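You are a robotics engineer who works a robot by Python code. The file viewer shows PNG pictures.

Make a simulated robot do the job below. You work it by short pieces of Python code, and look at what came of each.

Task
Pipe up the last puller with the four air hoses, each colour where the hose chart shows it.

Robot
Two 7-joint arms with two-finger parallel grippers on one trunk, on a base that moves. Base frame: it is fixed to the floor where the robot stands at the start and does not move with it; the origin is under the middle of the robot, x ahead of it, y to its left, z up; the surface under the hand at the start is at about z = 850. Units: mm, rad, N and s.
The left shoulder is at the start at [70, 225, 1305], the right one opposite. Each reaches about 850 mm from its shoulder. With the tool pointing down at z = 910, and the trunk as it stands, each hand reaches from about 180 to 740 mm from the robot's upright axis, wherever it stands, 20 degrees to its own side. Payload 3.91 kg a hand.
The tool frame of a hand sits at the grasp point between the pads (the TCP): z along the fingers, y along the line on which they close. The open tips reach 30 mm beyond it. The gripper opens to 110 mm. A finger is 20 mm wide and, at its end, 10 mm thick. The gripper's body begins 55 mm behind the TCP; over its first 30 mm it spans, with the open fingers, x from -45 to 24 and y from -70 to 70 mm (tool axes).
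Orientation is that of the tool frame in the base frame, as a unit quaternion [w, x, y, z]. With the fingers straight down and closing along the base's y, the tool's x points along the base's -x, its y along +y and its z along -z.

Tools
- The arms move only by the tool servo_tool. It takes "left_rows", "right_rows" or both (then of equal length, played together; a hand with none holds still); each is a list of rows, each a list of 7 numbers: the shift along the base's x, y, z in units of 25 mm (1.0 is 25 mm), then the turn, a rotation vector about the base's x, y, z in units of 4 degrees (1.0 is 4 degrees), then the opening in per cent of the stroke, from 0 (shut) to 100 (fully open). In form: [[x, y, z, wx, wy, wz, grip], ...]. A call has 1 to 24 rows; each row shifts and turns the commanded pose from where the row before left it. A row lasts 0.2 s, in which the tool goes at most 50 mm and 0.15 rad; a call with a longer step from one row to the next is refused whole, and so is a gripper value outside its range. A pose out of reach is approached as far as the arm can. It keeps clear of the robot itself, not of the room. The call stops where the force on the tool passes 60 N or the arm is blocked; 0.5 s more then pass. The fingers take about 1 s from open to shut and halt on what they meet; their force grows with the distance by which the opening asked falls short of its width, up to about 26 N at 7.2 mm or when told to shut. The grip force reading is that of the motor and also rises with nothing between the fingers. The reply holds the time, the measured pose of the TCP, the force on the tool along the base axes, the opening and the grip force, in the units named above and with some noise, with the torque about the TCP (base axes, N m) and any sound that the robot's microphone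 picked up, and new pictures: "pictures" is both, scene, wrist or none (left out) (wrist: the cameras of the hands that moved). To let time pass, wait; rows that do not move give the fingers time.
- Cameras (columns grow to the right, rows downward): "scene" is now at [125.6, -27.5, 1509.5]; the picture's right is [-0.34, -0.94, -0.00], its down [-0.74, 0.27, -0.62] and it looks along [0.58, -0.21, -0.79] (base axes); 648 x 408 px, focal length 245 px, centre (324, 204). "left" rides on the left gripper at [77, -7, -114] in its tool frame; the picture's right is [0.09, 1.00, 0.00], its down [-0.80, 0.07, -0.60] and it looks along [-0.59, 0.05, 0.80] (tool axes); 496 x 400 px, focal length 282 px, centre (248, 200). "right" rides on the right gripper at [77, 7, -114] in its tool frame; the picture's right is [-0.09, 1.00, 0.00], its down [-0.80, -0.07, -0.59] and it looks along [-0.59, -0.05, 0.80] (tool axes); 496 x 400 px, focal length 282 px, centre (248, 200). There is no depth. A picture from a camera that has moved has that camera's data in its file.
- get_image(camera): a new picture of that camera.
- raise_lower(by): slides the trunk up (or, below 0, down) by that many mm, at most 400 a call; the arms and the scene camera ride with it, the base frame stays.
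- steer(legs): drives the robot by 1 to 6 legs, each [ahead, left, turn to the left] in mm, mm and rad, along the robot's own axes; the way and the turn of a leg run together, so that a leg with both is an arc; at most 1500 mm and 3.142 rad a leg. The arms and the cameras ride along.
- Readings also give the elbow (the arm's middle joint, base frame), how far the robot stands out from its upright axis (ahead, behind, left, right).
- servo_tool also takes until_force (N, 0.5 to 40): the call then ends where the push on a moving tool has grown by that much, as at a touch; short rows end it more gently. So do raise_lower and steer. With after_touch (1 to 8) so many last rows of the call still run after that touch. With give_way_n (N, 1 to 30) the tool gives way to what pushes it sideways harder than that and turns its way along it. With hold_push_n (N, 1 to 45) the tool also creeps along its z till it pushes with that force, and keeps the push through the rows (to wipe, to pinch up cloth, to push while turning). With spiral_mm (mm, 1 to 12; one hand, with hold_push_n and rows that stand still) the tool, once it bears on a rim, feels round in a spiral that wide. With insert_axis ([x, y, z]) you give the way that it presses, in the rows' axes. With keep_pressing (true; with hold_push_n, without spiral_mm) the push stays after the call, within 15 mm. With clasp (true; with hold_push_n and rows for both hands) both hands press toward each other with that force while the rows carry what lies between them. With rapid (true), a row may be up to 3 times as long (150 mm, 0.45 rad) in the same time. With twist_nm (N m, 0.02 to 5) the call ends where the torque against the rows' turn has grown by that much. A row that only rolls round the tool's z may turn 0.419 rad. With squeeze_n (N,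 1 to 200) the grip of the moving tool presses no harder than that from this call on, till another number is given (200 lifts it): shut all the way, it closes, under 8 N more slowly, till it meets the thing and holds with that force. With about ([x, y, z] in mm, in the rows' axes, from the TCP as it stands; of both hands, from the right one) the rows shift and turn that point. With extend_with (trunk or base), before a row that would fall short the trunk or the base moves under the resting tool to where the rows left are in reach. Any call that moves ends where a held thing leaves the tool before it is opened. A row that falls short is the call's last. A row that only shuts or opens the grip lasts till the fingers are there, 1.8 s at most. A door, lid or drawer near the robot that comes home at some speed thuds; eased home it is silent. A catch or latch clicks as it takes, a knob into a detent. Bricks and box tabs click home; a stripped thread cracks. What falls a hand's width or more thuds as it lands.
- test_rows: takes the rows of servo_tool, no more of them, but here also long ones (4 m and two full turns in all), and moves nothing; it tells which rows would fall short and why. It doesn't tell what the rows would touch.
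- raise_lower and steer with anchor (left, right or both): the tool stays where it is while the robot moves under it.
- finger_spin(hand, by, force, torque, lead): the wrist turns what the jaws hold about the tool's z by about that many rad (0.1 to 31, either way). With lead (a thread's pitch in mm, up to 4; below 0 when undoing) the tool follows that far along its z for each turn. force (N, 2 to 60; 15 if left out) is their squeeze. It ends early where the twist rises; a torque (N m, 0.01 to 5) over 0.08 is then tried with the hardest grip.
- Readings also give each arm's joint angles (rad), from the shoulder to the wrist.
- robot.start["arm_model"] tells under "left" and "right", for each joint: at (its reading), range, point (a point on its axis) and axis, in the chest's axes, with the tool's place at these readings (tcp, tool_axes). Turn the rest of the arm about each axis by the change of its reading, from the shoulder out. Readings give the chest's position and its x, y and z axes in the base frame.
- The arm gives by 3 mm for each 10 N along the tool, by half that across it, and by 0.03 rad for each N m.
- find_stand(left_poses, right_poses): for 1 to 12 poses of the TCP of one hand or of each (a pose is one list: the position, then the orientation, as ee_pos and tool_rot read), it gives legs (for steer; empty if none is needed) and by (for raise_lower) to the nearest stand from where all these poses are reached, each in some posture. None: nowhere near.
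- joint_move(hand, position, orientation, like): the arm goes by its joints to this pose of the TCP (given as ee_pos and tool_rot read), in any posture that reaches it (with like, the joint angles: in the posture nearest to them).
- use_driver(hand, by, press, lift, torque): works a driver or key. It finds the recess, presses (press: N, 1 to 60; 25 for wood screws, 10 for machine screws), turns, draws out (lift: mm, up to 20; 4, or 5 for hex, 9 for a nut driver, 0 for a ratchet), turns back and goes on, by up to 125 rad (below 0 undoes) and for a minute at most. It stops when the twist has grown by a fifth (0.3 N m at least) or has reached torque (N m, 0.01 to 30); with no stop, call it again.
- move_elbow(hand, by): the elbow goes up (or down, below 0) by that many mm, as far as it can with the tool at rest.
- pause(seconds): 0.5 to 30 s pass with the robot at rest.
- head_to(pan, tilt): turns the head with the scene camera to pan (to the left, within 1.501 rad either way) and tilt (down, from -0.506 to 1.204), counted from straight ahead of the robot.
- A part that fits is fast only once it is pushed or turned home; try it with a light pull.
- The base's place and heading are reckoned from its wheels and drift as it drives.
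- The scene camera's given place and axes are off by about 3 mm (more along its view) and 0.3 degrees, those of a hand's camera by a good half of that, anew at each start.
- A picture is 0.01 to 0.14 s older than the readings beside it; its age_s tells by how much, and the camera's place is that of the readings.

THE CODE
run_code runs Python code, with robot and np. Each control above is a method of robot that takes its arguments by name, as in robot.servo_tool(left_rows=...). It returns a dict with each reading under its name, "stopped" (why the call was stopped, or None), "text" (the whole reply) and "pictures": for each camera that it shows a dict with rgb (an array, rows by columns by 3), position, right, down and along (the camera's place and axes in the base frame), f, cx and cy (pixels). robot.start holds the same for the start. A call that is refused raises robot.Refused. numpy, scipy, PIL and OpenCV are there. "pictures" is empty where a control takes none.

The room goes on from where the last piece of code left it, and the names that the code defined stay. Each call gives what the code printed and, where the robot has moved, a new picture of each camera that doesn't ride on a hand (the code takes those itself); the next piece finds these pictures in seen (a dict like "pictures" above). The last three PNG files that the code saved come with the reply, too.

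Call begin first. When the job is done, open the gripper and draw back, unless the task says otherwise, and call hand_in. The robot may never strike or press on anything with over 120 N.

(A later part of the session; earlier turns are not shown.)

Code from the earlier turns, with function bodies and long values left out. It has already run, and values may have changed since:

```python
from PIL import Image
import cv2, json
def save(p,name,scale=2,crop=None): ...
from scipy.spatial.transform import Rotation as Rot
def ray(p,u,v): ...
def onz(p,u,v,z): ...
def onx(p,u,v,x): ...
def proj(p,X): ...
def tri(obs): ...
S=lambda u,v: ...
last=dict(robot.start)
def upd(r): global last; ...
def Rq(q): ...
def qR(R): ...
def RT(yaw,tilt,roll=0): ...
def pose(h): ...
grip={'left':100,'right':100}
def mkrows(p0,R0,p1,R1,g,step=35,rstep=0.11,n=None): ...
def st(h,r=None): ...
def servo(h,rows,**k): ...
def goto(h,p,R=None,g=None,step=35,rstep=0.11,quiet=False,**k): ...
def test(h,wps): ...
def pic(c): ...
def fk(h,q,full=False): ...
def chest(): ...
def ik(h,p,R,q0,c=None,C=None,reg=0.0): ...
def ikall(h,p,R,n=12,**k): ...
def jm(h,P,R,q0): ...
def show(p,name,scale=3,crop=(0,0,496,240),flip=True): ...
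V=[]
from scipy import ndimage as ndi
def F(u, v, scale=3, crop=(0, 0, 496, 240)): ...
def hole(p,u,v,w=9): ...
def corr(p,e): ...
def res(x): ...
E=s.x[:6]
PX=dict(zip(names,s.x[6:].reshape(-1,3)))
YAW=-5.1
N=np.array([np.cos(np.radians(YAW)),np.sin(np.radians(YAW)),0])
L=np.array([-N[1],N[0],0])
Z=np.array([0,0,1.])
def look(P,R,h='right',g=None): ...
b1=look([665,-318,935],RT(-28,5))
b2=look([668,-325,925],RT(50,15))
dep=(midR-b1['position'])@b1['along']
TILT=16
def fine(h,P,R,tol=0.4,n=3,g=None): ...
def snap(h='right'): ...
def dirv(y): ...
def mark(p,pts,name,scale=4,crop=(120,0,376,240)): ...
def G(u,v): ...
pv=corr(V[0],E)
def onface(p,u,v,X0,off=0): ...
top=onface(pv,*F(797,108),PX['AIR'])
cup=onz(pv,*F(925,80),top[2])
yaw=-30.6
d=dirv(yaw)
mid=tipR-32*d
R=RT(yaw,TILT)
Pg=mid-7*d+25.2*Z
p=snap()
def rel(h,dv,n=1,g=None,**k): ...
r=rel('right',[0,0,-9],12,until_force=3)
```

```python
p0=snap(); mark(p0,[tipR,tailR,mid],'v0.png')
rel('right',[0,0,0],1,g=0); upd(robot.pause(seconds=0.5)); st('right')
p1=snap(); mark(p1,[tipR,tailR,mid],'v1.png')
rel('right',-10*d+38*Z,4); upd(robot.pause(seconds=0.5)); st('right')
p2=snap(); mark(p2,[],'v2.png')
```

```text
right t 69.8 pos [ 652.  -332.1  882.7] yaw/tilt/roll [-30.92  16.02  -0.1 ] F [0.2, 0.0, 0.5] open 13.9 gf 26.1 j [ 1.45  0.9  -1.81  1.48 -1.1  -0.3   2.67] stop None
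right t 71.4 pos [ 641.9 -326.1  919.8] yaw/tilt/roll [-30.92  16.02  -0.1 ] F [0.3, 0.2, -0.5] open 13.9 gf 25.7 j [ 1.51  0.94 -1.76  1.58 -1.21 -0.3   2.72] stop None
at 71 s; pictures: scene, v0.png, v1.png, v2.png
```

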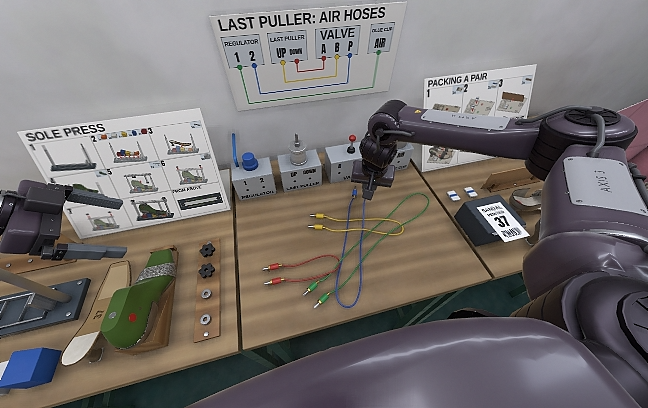

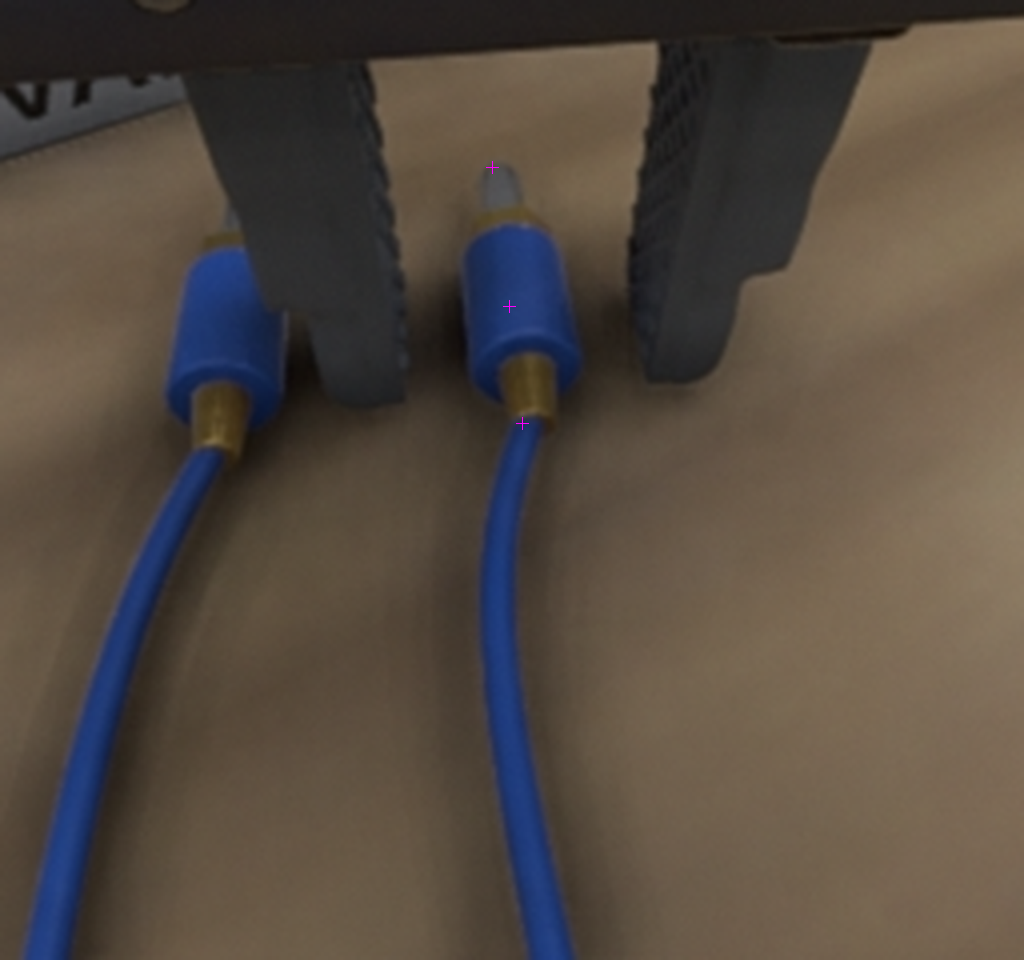

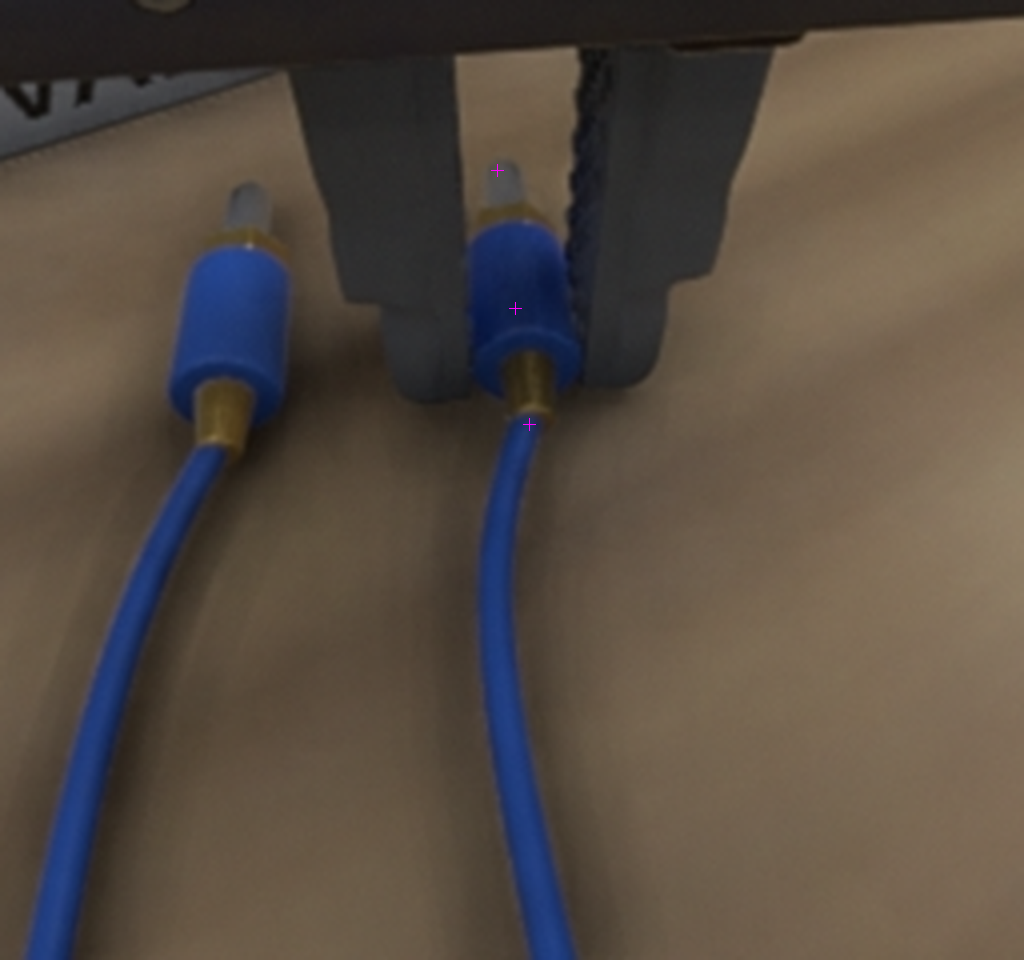

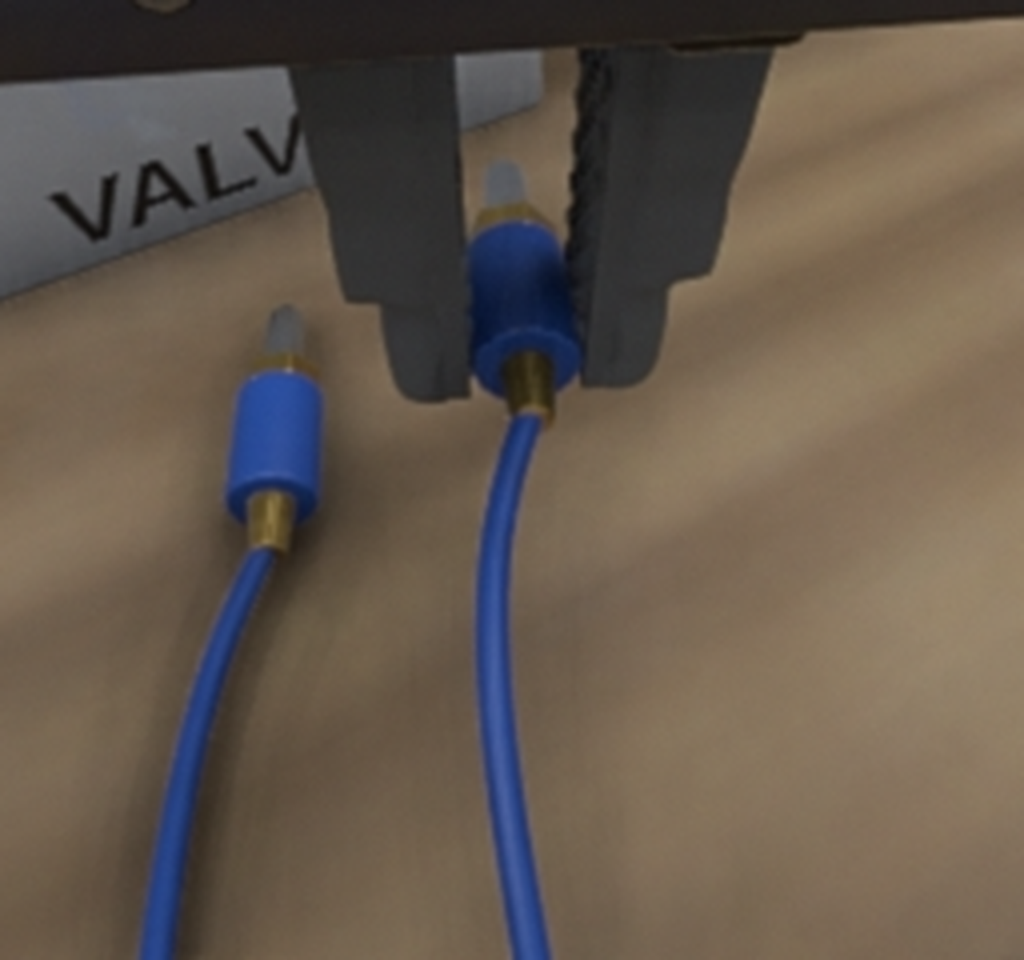

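```python
# mean camera mount in the tool frame
Ms=[];Mr=[]
for p in [corr(v,E) for v in V[3:]]+[b1,b2,p0,p1,p2]:
    t,R_=p['tcp']; Ms.append(R_.T@(p['position']-t)); Mr.append(R_.T@np.array([p['right'],p['down'],p['along']]).T)
Mp=np.mean(Ms,0); MR=Rot.from_matrix(np.array(Mr)).mean().as_matrix(); print(Mp,np.std(Ms,0),MR.T)
TC=dict(position=Mp,right=MR[:,0],down=MR[:,1],along=MR[:,2],f=282.,cx=248.,cy=200.)
def toG(uv): return np.array([(376-uv[0])*4,(240-uv[1])*4])
for X in([10,7,30],[10,-7,30],[10,7,32]): print(X,toG(proj(TC,X)))
UPt=RT(0,TILT).T@Z; FWt=RT(0,TILT).T@np.array([1.,0,0])
def tip_tool(u,v,h):
    o,dd=ray(TC,*G(u,v)); return o+dd*(h-o@UPt)/(dd@UPt)
for h in(-24.7,-25.7,-26.7):
    T=tip_tool(503,166,h); Tl=tip_tool(531,414,h); print(h,T,T@FWt,Tl,np.linalg.norm(T-Tl))
Ttip=tip_tool(503,166,-26)
RI=RT(YAW,TILT)
def pre(k,gap): return PX[k]-gap*N-RI@Ttip
goto('right',pre('P',30),RI,step=20,rstep=0.06); fine('right',pre('P',14),RI,tol=1,n=2); st('right')
p=snap(); mark(p,[PX['P']],'v0.png')
```

```text
[  75.48    6.34 -114.02] [0.79 1.01 0.75] [[-0.09  1.   -0.  ]
 [-0.81 -0.07 -0.59]
 [-0.59 -0.05  0.81]]
[10, 7, 30] [465.76 393.34]
[10, -7, 30] [567.13 385.14]
[10, 7, 32] [466.24 399.41]
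-24.7 [-31.19  -1.49  34.64] 39.52906861137443 [17.81 -1.11 20.59] 50.974134414240154
-25.7 [-32.13  -1.56  35.95] 40.79358423242301 [17.3  -1.17 21.77] 51.42326757482208
-26.7 [-33.07  -1.63  37.26] 42.058099853471575 [16.79 -1.24 22.96] 51.87240073540399
right t 74.0 pos [ 671.  -366.   919.3] yaw/tilt/roll [-5.1  16.23  0.03] F [0.1, 0.7, 0.0] open 13.9 gf 26.3 j [ 1.57  1.01 -1.86  1.46 -1.04 -0.12  2.11] stop None
right t 75.9 pos [ 684.9 -367.   919.7] yaw/tilt/roll [-5.08 16.   -0.1 ] F [0.3, 0.1, 0.2] open 13.9 gf 26.2 j [ 1.57  0.96 -1.85  1.39 -1.04 -0.09  2.09] stop None
at 76 s; pictures: scene, v0.png
```

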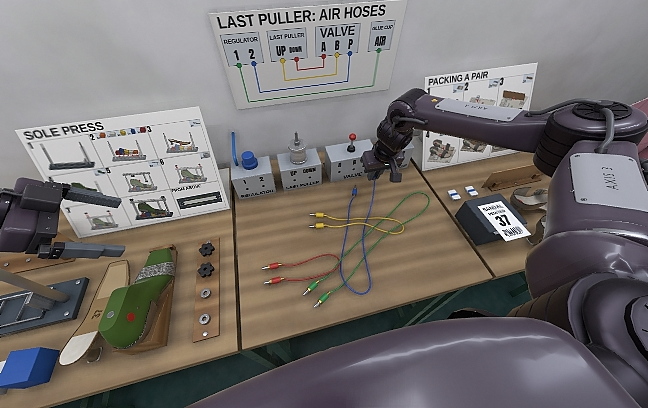

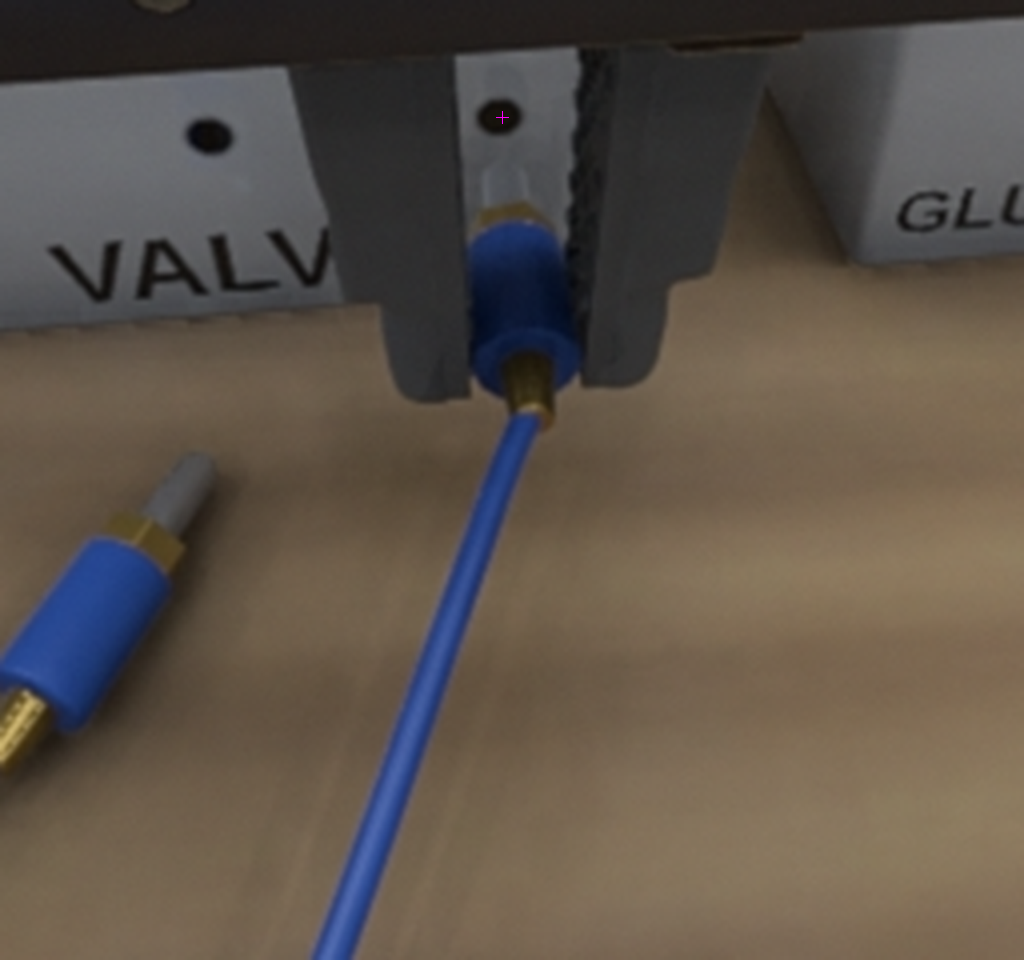

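```python
def align(k,gap_guess=None):
    p=snap(); t,R_=pose('right')
    uv=proj(p,PX[k]); h=hole(p,*uv,w=8)
    if h is None: print('no hole'); return p,None
    gap=(PX[k]-(t+R_@Ttip))@N
    o,dd=ray(TC,h[0],h[1]); Nt=RI.T@N
    X=o+dd*((Ttip+gap*Nt-o)@Nt)/(dd@Nt); off=RI@(X-Ttip)
    print('hole G',toG(h[:2]),'area',round(h[2],1),'gap',round(gap,1),'left',round(off@L,2),'up',round(off[2],2))
    return p,off
def hole2(p,u,v,W=8):
    g=p['rgb'].astype(float).mean(2); ui,vi=int(u),int(v); c=g[vi-W:vi+W+1,ui-W:ui+W+1]
    yy,xx=np.mgrid[-W:W+1,-W:W+1]; m=np.hypot(xx,yy)<=W
    bg=np.percentile(c[m],80); lo=np.percentile(c[m],4)
    lab,n=ndi.label((c<(bg+lo)/2)&m); 
    if n==0: return None
    k=lab[np.unravel_index(np.argmin(np.where(np.hypot(xx,yy)<5,ndi.gaussian_filter(c,1.5),999)),c.shape)]
    if k==0: return None
    md=ndi.binary_dilation(lab==k); wt=np.clip((bg*0.92-c)/(bg*0.92-lo*1.15),0,1)*md
    cy,cx=ndi.center_of_mass(wt); return ui-W+cx+0.5,vi-W+cy+0.5,wt.sum()
def align(k):
    p=snap(); t,R_=pose('right')
    uv=proj(p,PX[k]); h=hole2(p,*uv)
    gap=(PX[k]-(t+R_@Ttip))@N
    o,dd=ray(TC,h[0],h[1]); Nt=RI.T@N
    X=o+dd*((Ttip+gap*Nt-o)@Nt)/(dd@Nt); off=RI@(X-Ttip)
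    print('hole G',toG(h[:2]),'area',round(h[2],1),'gap',round(gap,1),'left',round(off@L,2),'up',round(off[2],2))
    return p,off
p,off=align('P')
rel('right',off-7*N,2); upd(robot.pause(seconds=0.5)); st('right')
p,off=align('P'); mark(p,[],'v0.png',8,(200,140,300,240))
```

```text
hole G [499.44 117.34] area 75.9 gap 14.6 left -0.49 up -0.69
right t 77.4 pos [ 693.1 -367.4  919.7] yaw/tilt/roll [-5.08 16.   -0.1 ] F [0.8, 0.1, 0.5] open 13.9 gf 26.4 j [ 1.56  0.94 -1.85  1.34 -1.04 -0.08  2.07] stop None
hole G [499.15 142.34] area 79.1 gap 6.4 left 0.15 up 0.06
at 77 s; pictures: scene, v0.png
```

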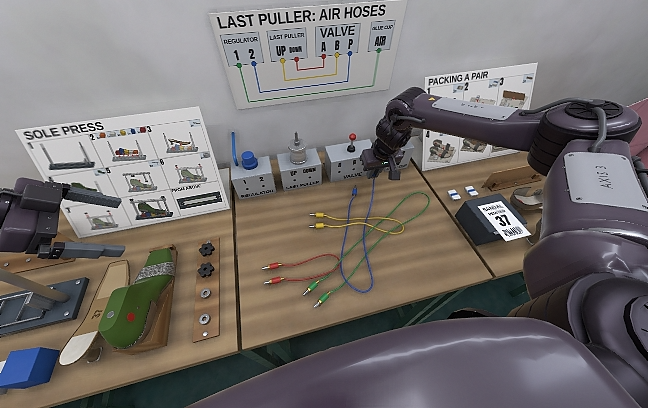

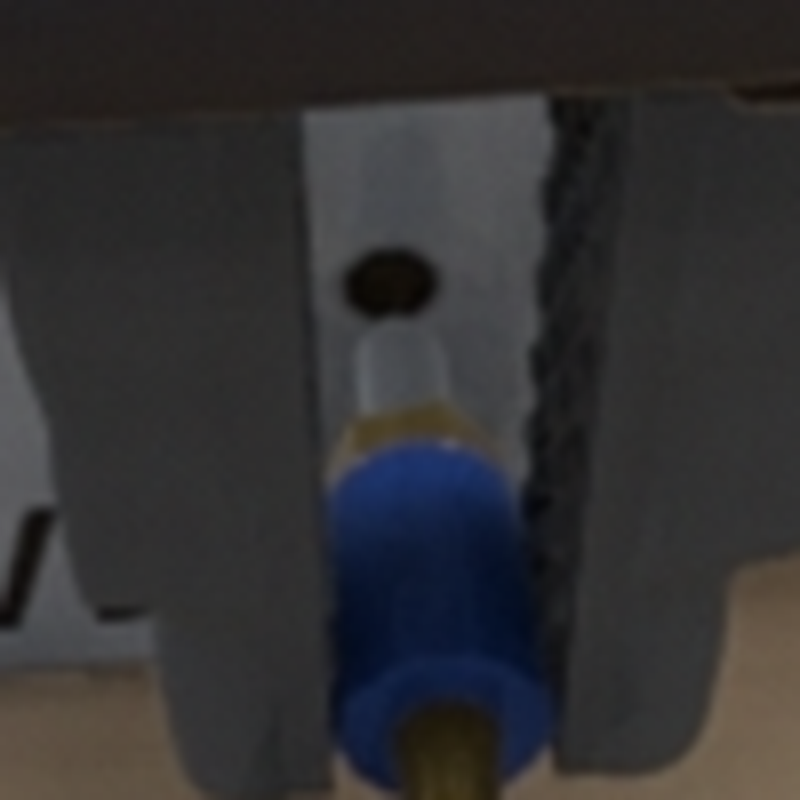

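```python
def depth(k):
    t,R_=pose('right'); return (t+R_@Ttip-PX[k])
def rep(k,r):
    dv=depth(k); f=np.array(last['right_ft_force'])
    snd=[l for l in r['text'].split('\n') if 'sound' in l.lower() or 'click' in l.lower() or 'heard' in l.lower()]
    print(f"depth {dv@N:.1f} left {dv@L:.1f} up {dv[2]:.1f} | Fn {f@N:.1f} Fl {f@L:.1f} Fz {f[2]:.1f} M {last['right_moment']} open {last['right_opening']}",(r['stopped'] or '')[:25],snd)
for i in range(6):
    r=rel('right',3*N,3,until_force=6); rep('P',r)
    if r['stopped'] or abs(np.array(last['right_ft_force'])@N)>6: break
p=snap(); mark(p,[],'v0.png',6,(180,90,320,240))
```

```text
depth -3.0 left -0.5 up -0.9 | Fn -0.2 Fl 0.1 Fz -0.1 M [-0.02, -0.03, -0.01] open 13.9  []
depth 0.9 left -1.8 up -0.8 | Fn 0.6 Fl 0.5 Fz 0.2 M [-0.05, -0.02, 0.0] open 13.9  []
depth 3.2 left -0.9 up -2.5 | Fn -0.3 Fl 0.3 Fz 0.0 M [0.0, 0.01, 0.0] open 13.9  []
depth 6.3 left -0.3 up -1.4 | Fn -2.6 Fl 0.6 Fz 0.4 M [0.06, 0.0, 0.04] open 13.9  []
depth 8.0 left -0.7 up -1.5 | Fn -5.3 Fl 0.8 Fz 1.7 M [0.01, 0.08, -0.01] open 13.9  []
depth 12.0 left -0.2 up -1.7 | Fn -4.2 Fl 1.1 Fz -0.6 M [0.03, 0.12, -0.01] open 13.9  []
at 83 s; pictures: scene, v0.png
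```

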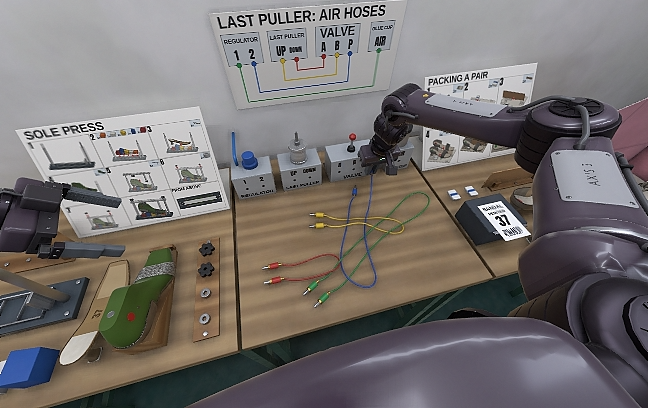

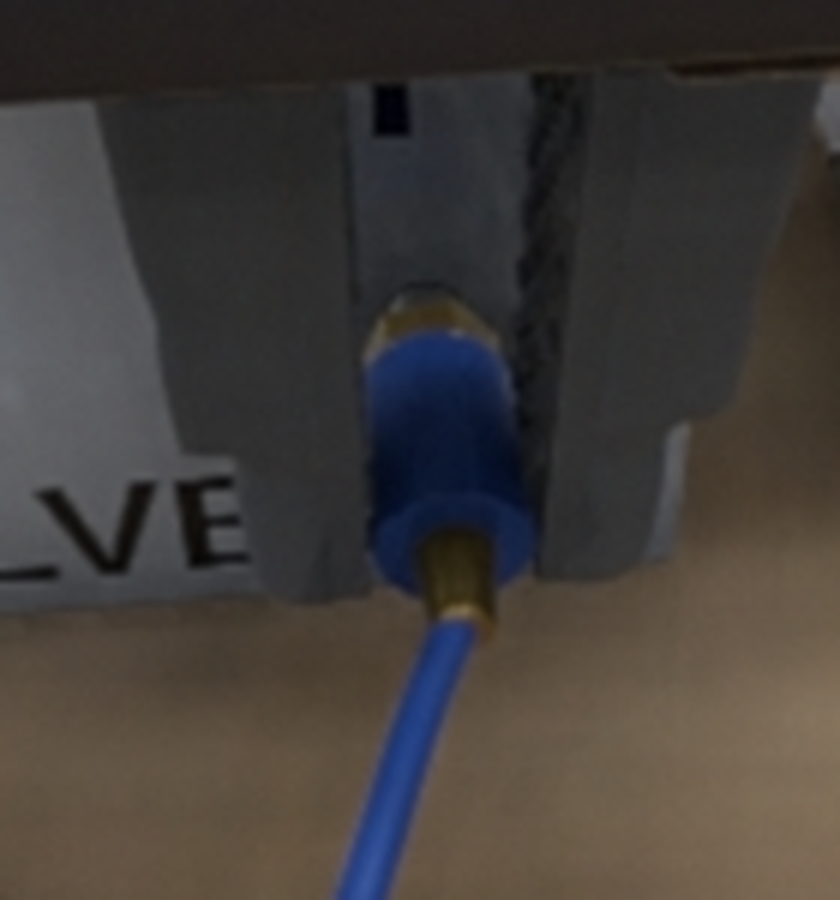

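```python
for i in range(7):
    r=rel('right',1.5*N,3); rep('P',r)
    if r['stopped'] or abs(np.array(last['right_ft_force'])@N)>17: break
print(r['text'])
p=snap(); mark(p,[],'v0.png',6,(180,90,320,240))
```

```text
depth 11.8 left -0.2 up -2.1 | Fn -6.8 Fl -1.0 Fz 0.3 M [-0.01, 0.17, -0.04] open 13.9  []
depth 12.2 left -0.1 up -2.2 | Fn -6.4 Fl 1.1 Fz 1.4 M [0.01, 0.11, 0.01] open 13.9  []
depth 12.5 left -0.6 up -0.4 | Fn -10.6 Fl -0.0 Fz 3.9 M [-0.02, 0.09, -0.01] open 13.9  []
depth 13.6 left -0.1 up -1.1 | Fn -11.4 Fl -0.3 Fz 3.4 M [-0.01, 0.23, -0.01] open 13.9  []
depth 17.2 left -0.4 up -0.4 | Fn -9.4 Fl 0.3 Fz 3.3 M [-0.01, 0.14, 0.0] open 13.9  ['heard: snap']
depth 17.3 left -0.6 up -0.3 | Fn -10.2 Fl -0.9 Fz 3.0 M [-0.02, 0.14, -0.07] open 13.9  []
depth 17.4 left -0.6 up -0.2 | Fn -13.6 Fl -0.6 Fz 2.7 M [0.01, 0.16, -0.01] open 13.9  []
t: 88.3
left_ee_pos: [571.6, 260.1, 1110.5]
left_tool_rot: [0.262, 0.603, 0.72, -0.221]
left_ft_force: [-0.6, -0.6, 0.6]
left_moment: [-0.03, 0.03, 0.02]
left_opening: 110.1
left_gripper_force: 0.1
left_joint angles: [1.932, 1.309, -1.792, 1.817, -1.157, 0.635, 0.867]
left_elbow: [257.0, 509.3, 1294.0]
right_ee_pos: [716.9, -371.1, 919.7]
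right_tool_rot: [0.135, 0.044, 0.99, -0.008]
right_ft_force: [-13.6, 0.6, 2.7]
right_moment: [0.01, 0.16, -0.01]
right_opening: 13.9
right_gripper_force: 25.5
right_joint angles: [1.548, 0.838, -1.843, 1.176, -1.052, -0.024, 2.023]
right_elbow: [379.5, -436.0, 1253.2]
right joints allow a turn about the tool's z of: [1.047, -5.236]
trunk travel left (down, up): [-756.0, 184.0]
robot x, y, heading: [92.0, 0.9, 0.003]
stands out: [653.0, 265.0, 578.0, 505.0]
chest position: [95.6, 0.9, 1260.0]
chest axes: [[1.0, -0.0001, -0.0019], [0.0001, 1.0, -0.0005], [0.0019, 0.0005, 1.0]]
head pan, tilt: [-0.347, 0.901]
at 88 s; pictures: scene, v0.png
```

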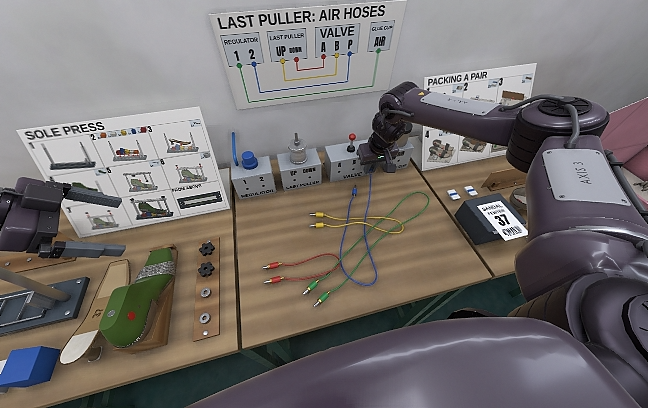

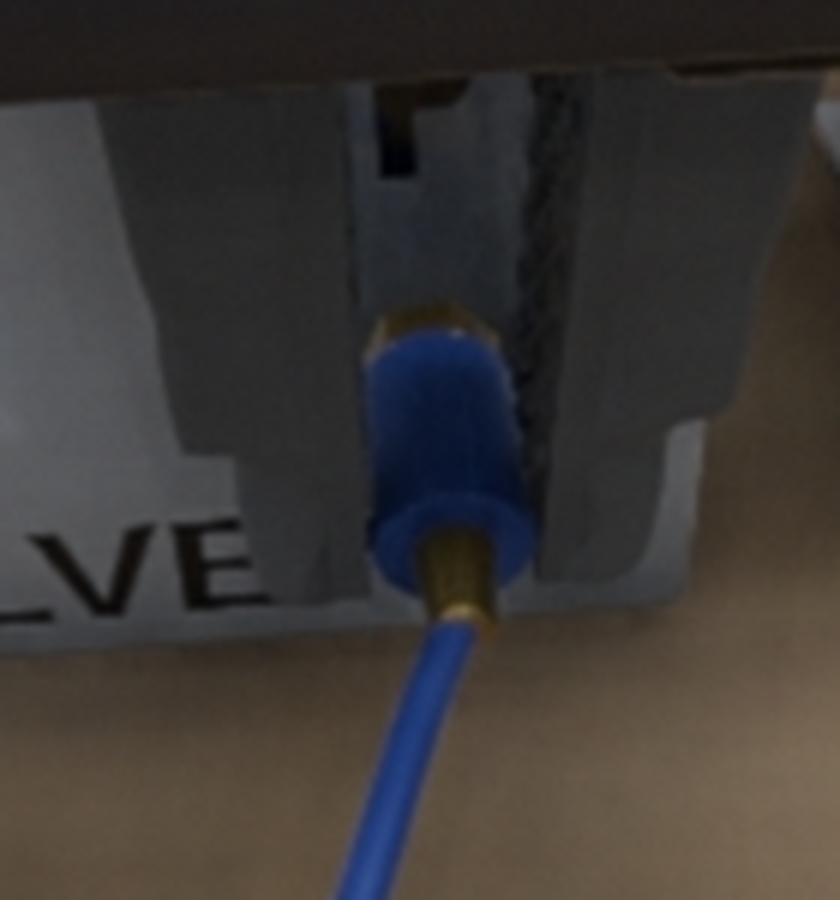

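```python
for i in range(10):
    r=rel('right',-1.5*N,2); rep('P',r)
    if r['stopped'] or np.array(last['right_ft_force'])@N>4.5: break
```

```text
depth 17.3 left -0.6 up -0.2 | Fn -10.6 Fl 0.1 Fz 1.9 M [-0.02, 0.2, -0.06] open 13.9  []
depth 17.4 left -0.6 up -0.2 | Fn -8.4 Fl 0.7 Fz 1.7 M [0.01, 0.17, -0.01] open 13.9  []
depth 17.3 left -0.5 up -0.2 | Fn -4.7 Fl -0.1 Fz -1.2 M [0.0, 0.13, -0.08] open 13.9  []
depth 17.3 left -0.6 up -0.1 | Fn -0.3 Fl -2.9 Fz -1.7 M [-0.08, 0.07, -0.07] open 13.9  []
depth 17.3 left -0.6 up -0.2 | Fn 3.7 Fl -2.3 Fz -1.6 M [-0.09, 0.02, -0.06] open 13.9  []
depth 17.3 left -0.5 up -0.0 | Fn 5.3 Fl -2.4 Fz -1.0 M [-0.07, -0.03, -0.05] open 13.9  []
at 92 s; pictures: scene
```

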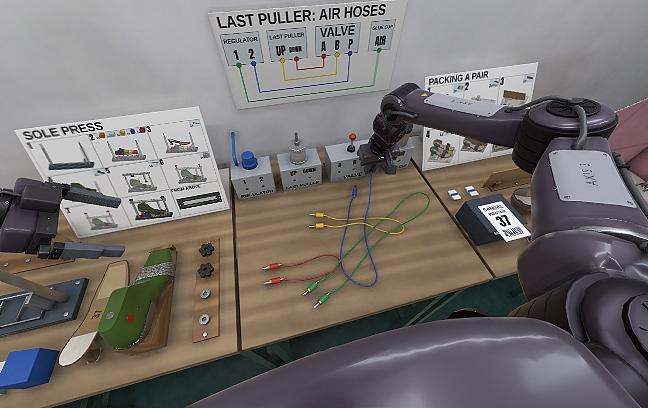

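```python
r=rel('right',3.5*N,3); rep('P',r)
rel('right',[0,0,0],1,g=29); st('right')
rel('right',-12*N+40*Z,4); st('right')
yaw=-30.5; d=dirv(yaw); mid=tipL-32*d; mid[2]=856
R=RT(yaw,TILT); Pg=mid-7*d+26*Z
p=look(Pg+75*Z,R); show(p,'v1.png')
fine('right',Pg+22*Z,R,tol=1,n=2); st('right')
p=snap(); mark(p,[tipL,tailL,mid],'v0.png')
```

```text
depth 17.3 left -0.5 up -0.1 | Fn -2.0 Fl -2.4 Fz 0.0 M [-0.07, 0.08, -0.09] open 13.9  []
right t 93.7 pos [ 718.9 -369.3  919.7] yaw/tilt/roll [-5.2  16.12 -0.07] F [0.3, -0.4, -0.1] open 31.6 gf 0.1 j [ 1.55  0.85 -1.83  1.2  -1.05 -0.04  2.03] stop None
right t 94.9 pos [ 705.1 -368.   959.9] yaw/tilt/roll [-5.2  16.12 -0.07] F [-0.4, -0.3, -0.5] open 31.6 gf 0.1 j [ 1.62  0.92 -1.82  1.31 -1.13 -0.05  2.07] stop None
right t 101.5 pos [ 674.1 -300.6  902.4] yaw/tilt/roll [-30.11  16.29   0.09] F [0.3, -0.4, 1.1] open 31.6 gf 0.2 j [ 1.45  0.81 -1.74  1.43 -1.18 -0.3   2.69] stop None
at 102 s; pictures: scene, v1.png, v0.png
```

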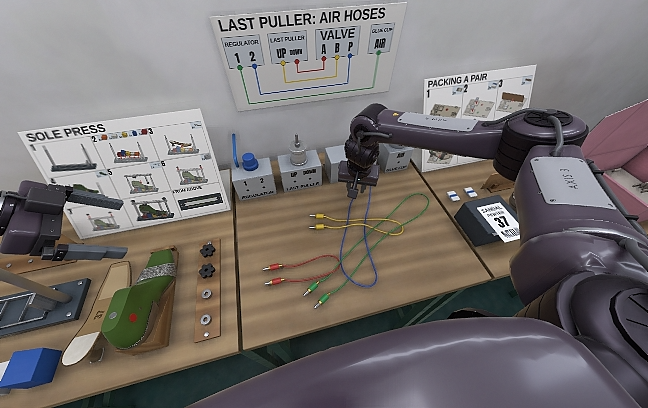

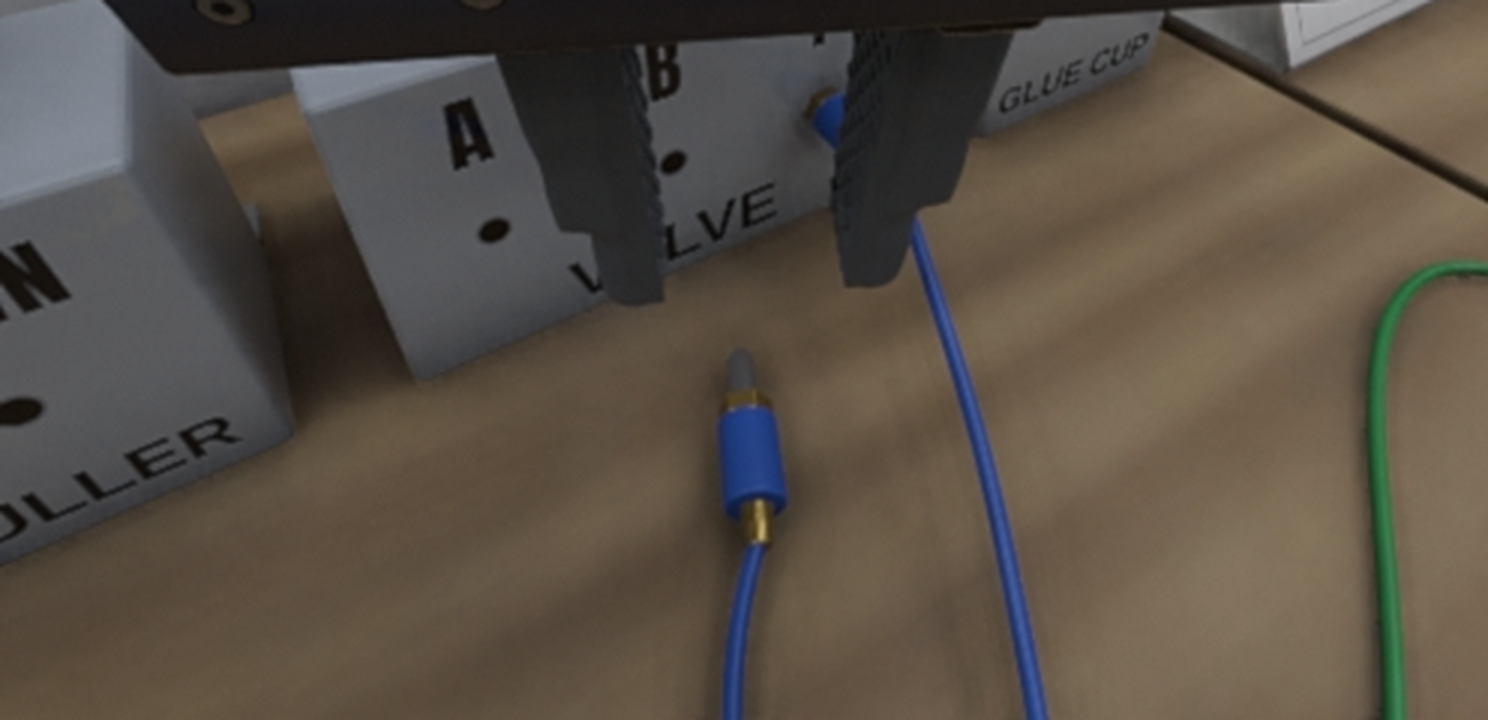

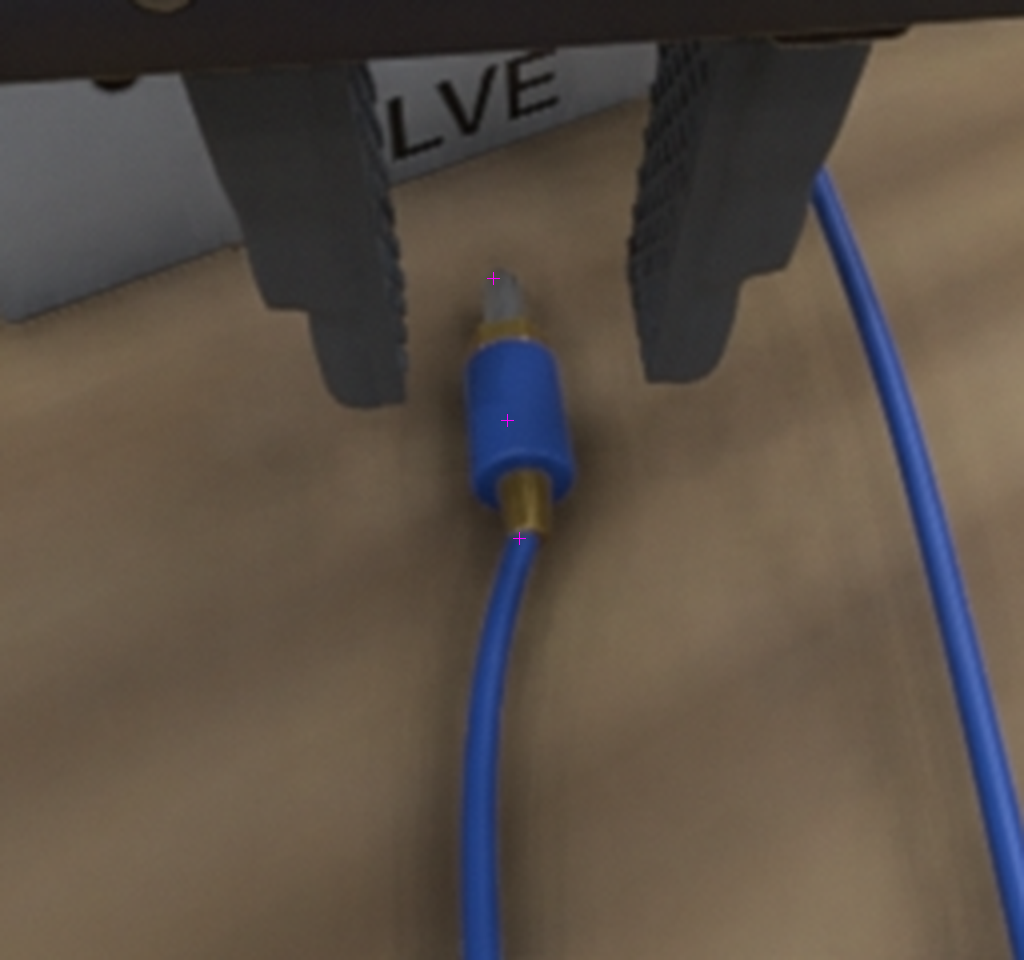

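```python
def grab(d):
    z=pose('right')[0][2]
    rel('right',[0,0,886.5-z],2)
    r=rel('right',[0,0,-9],12,until_force=3); st('right')
    if not r['stopped']: print('no touch'); return
    if last['right_ft_force'][2]>1.5: rel('right',[0,0,0.6],1)
    rel('right',[0,0,0],1,g=0); upd(robot.pause(seconds=0.5)); st('right')
    p1=snap(); mark(p1,[],'v1.png')
    rel('right',-6*d+45*Z,4); upd(robot.pause(seconds=0.5)); st('right')
    p2=snap(); mark(p2,[],'v2.png')
    return p1,p2
g1,g2=grab(d)
```

```text
right t 105.2 pos [ 674.7 -299.3  881.7] yaw/tilt/roll [-30.11  16.29   0.09] F [0.6, 0.3, 0.4] open 31.6 gf 0.0 j [ 1.41  0.79 -1.74  1.39 -1.13 -0.32  2.67] stop stopped in row 11 (right hand): the force on the tool changed by as much as was asked; the commanded pose now lies on the row's line, as far along as the tool got
right t 106.6 pos [ 674.6 -299.5  881.8] yaw/tilt/roll [-30.09  16.21  -0.05] F [0.0, -0.4, 1.3] open 13.6 gf 25.6 j [ 1.41  0.79 -1.74  1.39 -1.14 -0.32  2.67] stop None
right t 108.4 pos [ 669.3 -295.8  926.5] yaw/tilt/roll [-30.09  16.21  -0.05] F [0.2, -0.2, -0.7] open 13.6 gf 26.2 j [ 1.47  0.82 -1.69  1.47 -1.25 -0.31  2.72] stop None
at 108 s; pictures: scene, v1.png, v2.png
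```

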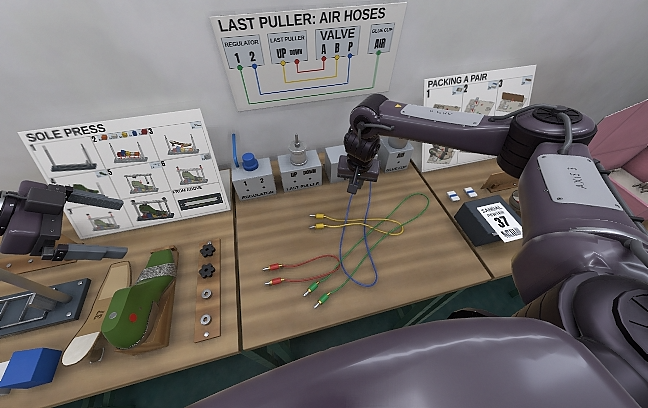

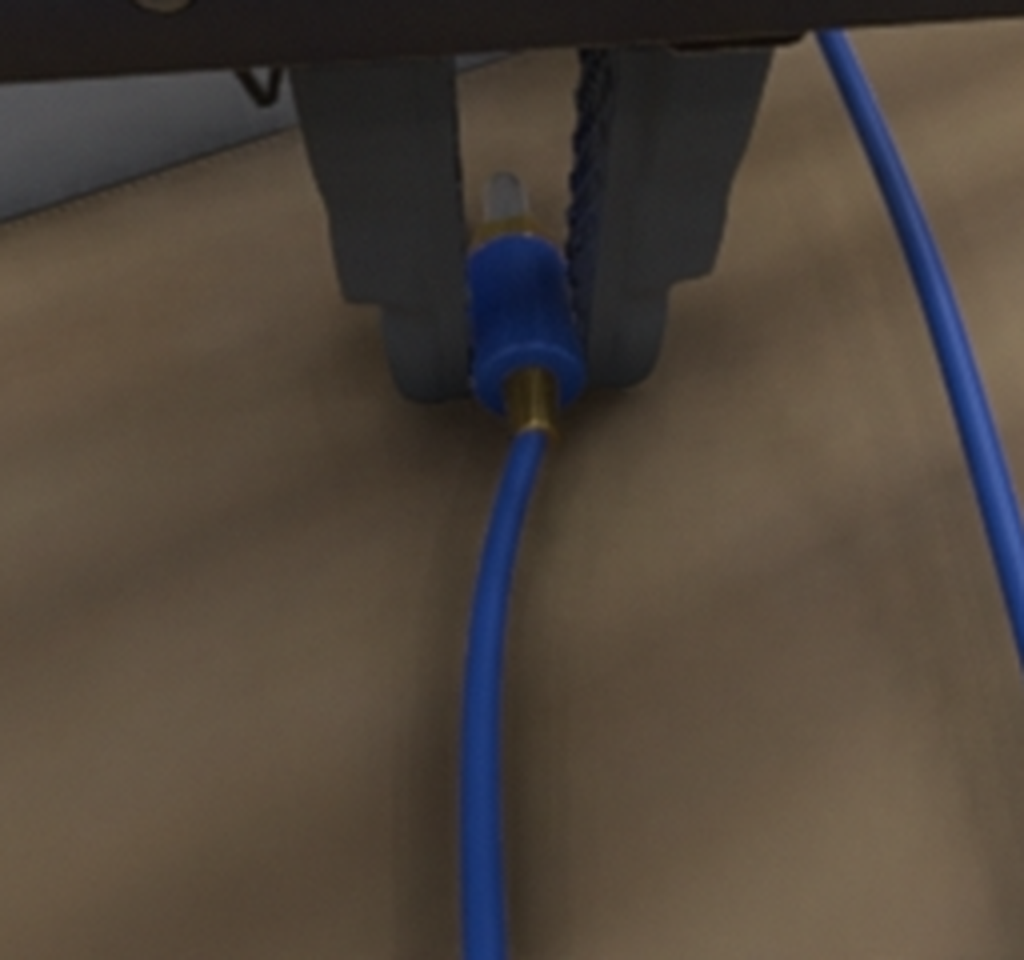

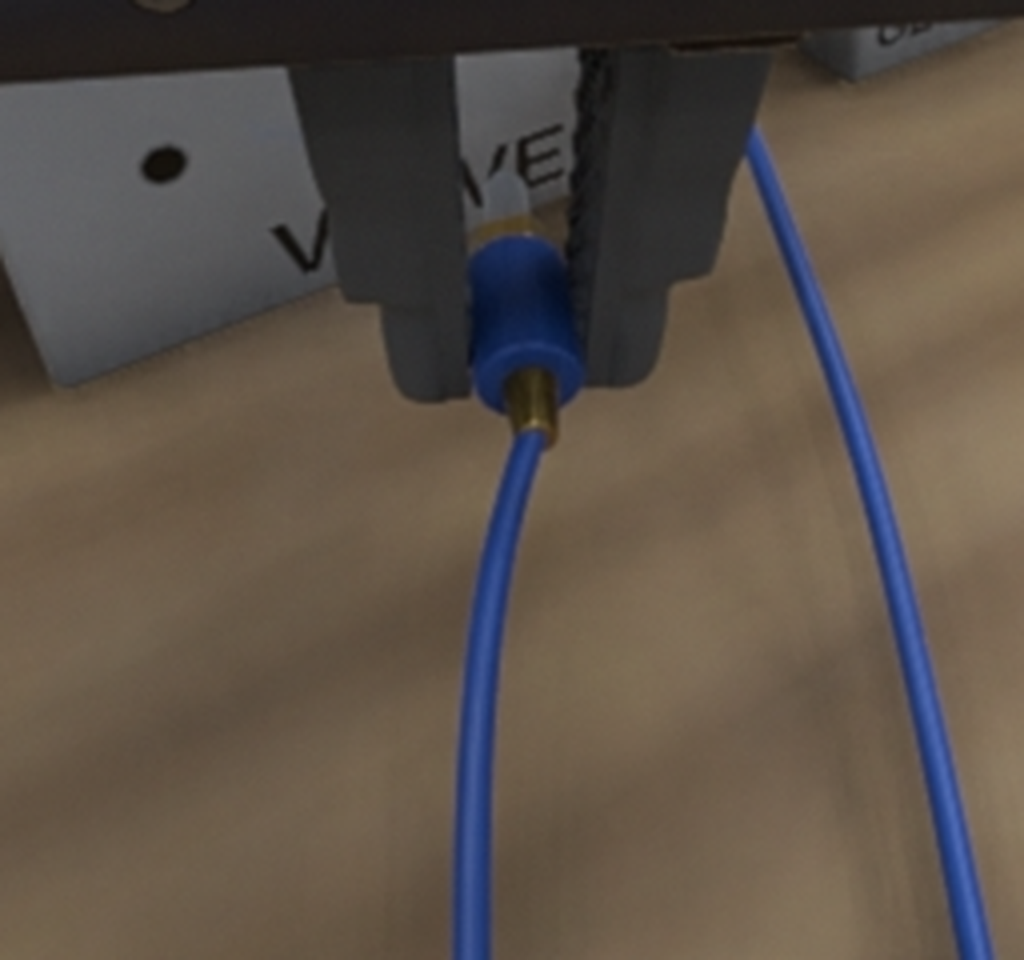

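```python
Ttip=tip_tool(504,179,-26); print(Ttip@FWt)
goto('right',[665,-170,945],RI,step=15,rstep=0.05)
s1=pic('scene'); save(s1,'v1.png',4,(220,130,460,320))
goto('right',pre('2',35),RI,step=15,rstep=0.05); fine('right',pre('2',14),RI,tol=1,n=2); st('right')
p,off=align('2'); mark(p,[PX['2']],'v0.png')
```

```text
37.77138280839795
right t 111.2 pos [ 666.  -170.5  945.2] yaw/tilt/roll [-5.35 15.99  0.17] F [-0.1, 0.9, -0.1] open 13.6 gf 25.8 j [ 1.5   0.64 -1.67  1.54 -1.26 -0.29  2.54] stop None
right t 113.9 pos [697.4 -16.9 921.9] yaw/tilt/roll [-5.33 16.    0.05] F [0.7, -0.8, -0.7] open 13.6 gf 26.1 j [ 1.47  0.13 -1.71  1.1  -1.25 -0.27  2.61] stop None
right t 116.4 pos [718.9 -18.2 920.8] yaw/tilt/roll [-4.96 16.12 -0.11] F [-0.3, -0.6, -0.1] open 13.6 gf 25.9 j [ 1.47  0.08 -1.71  0.97 -1.23 -0.23  2.53] stop None
hole G [503.66 128.75] area 77.0 gap 14.7 left -1.07 up -0.77
at 116 s; pictures: scene, v1.png, v0.png
```

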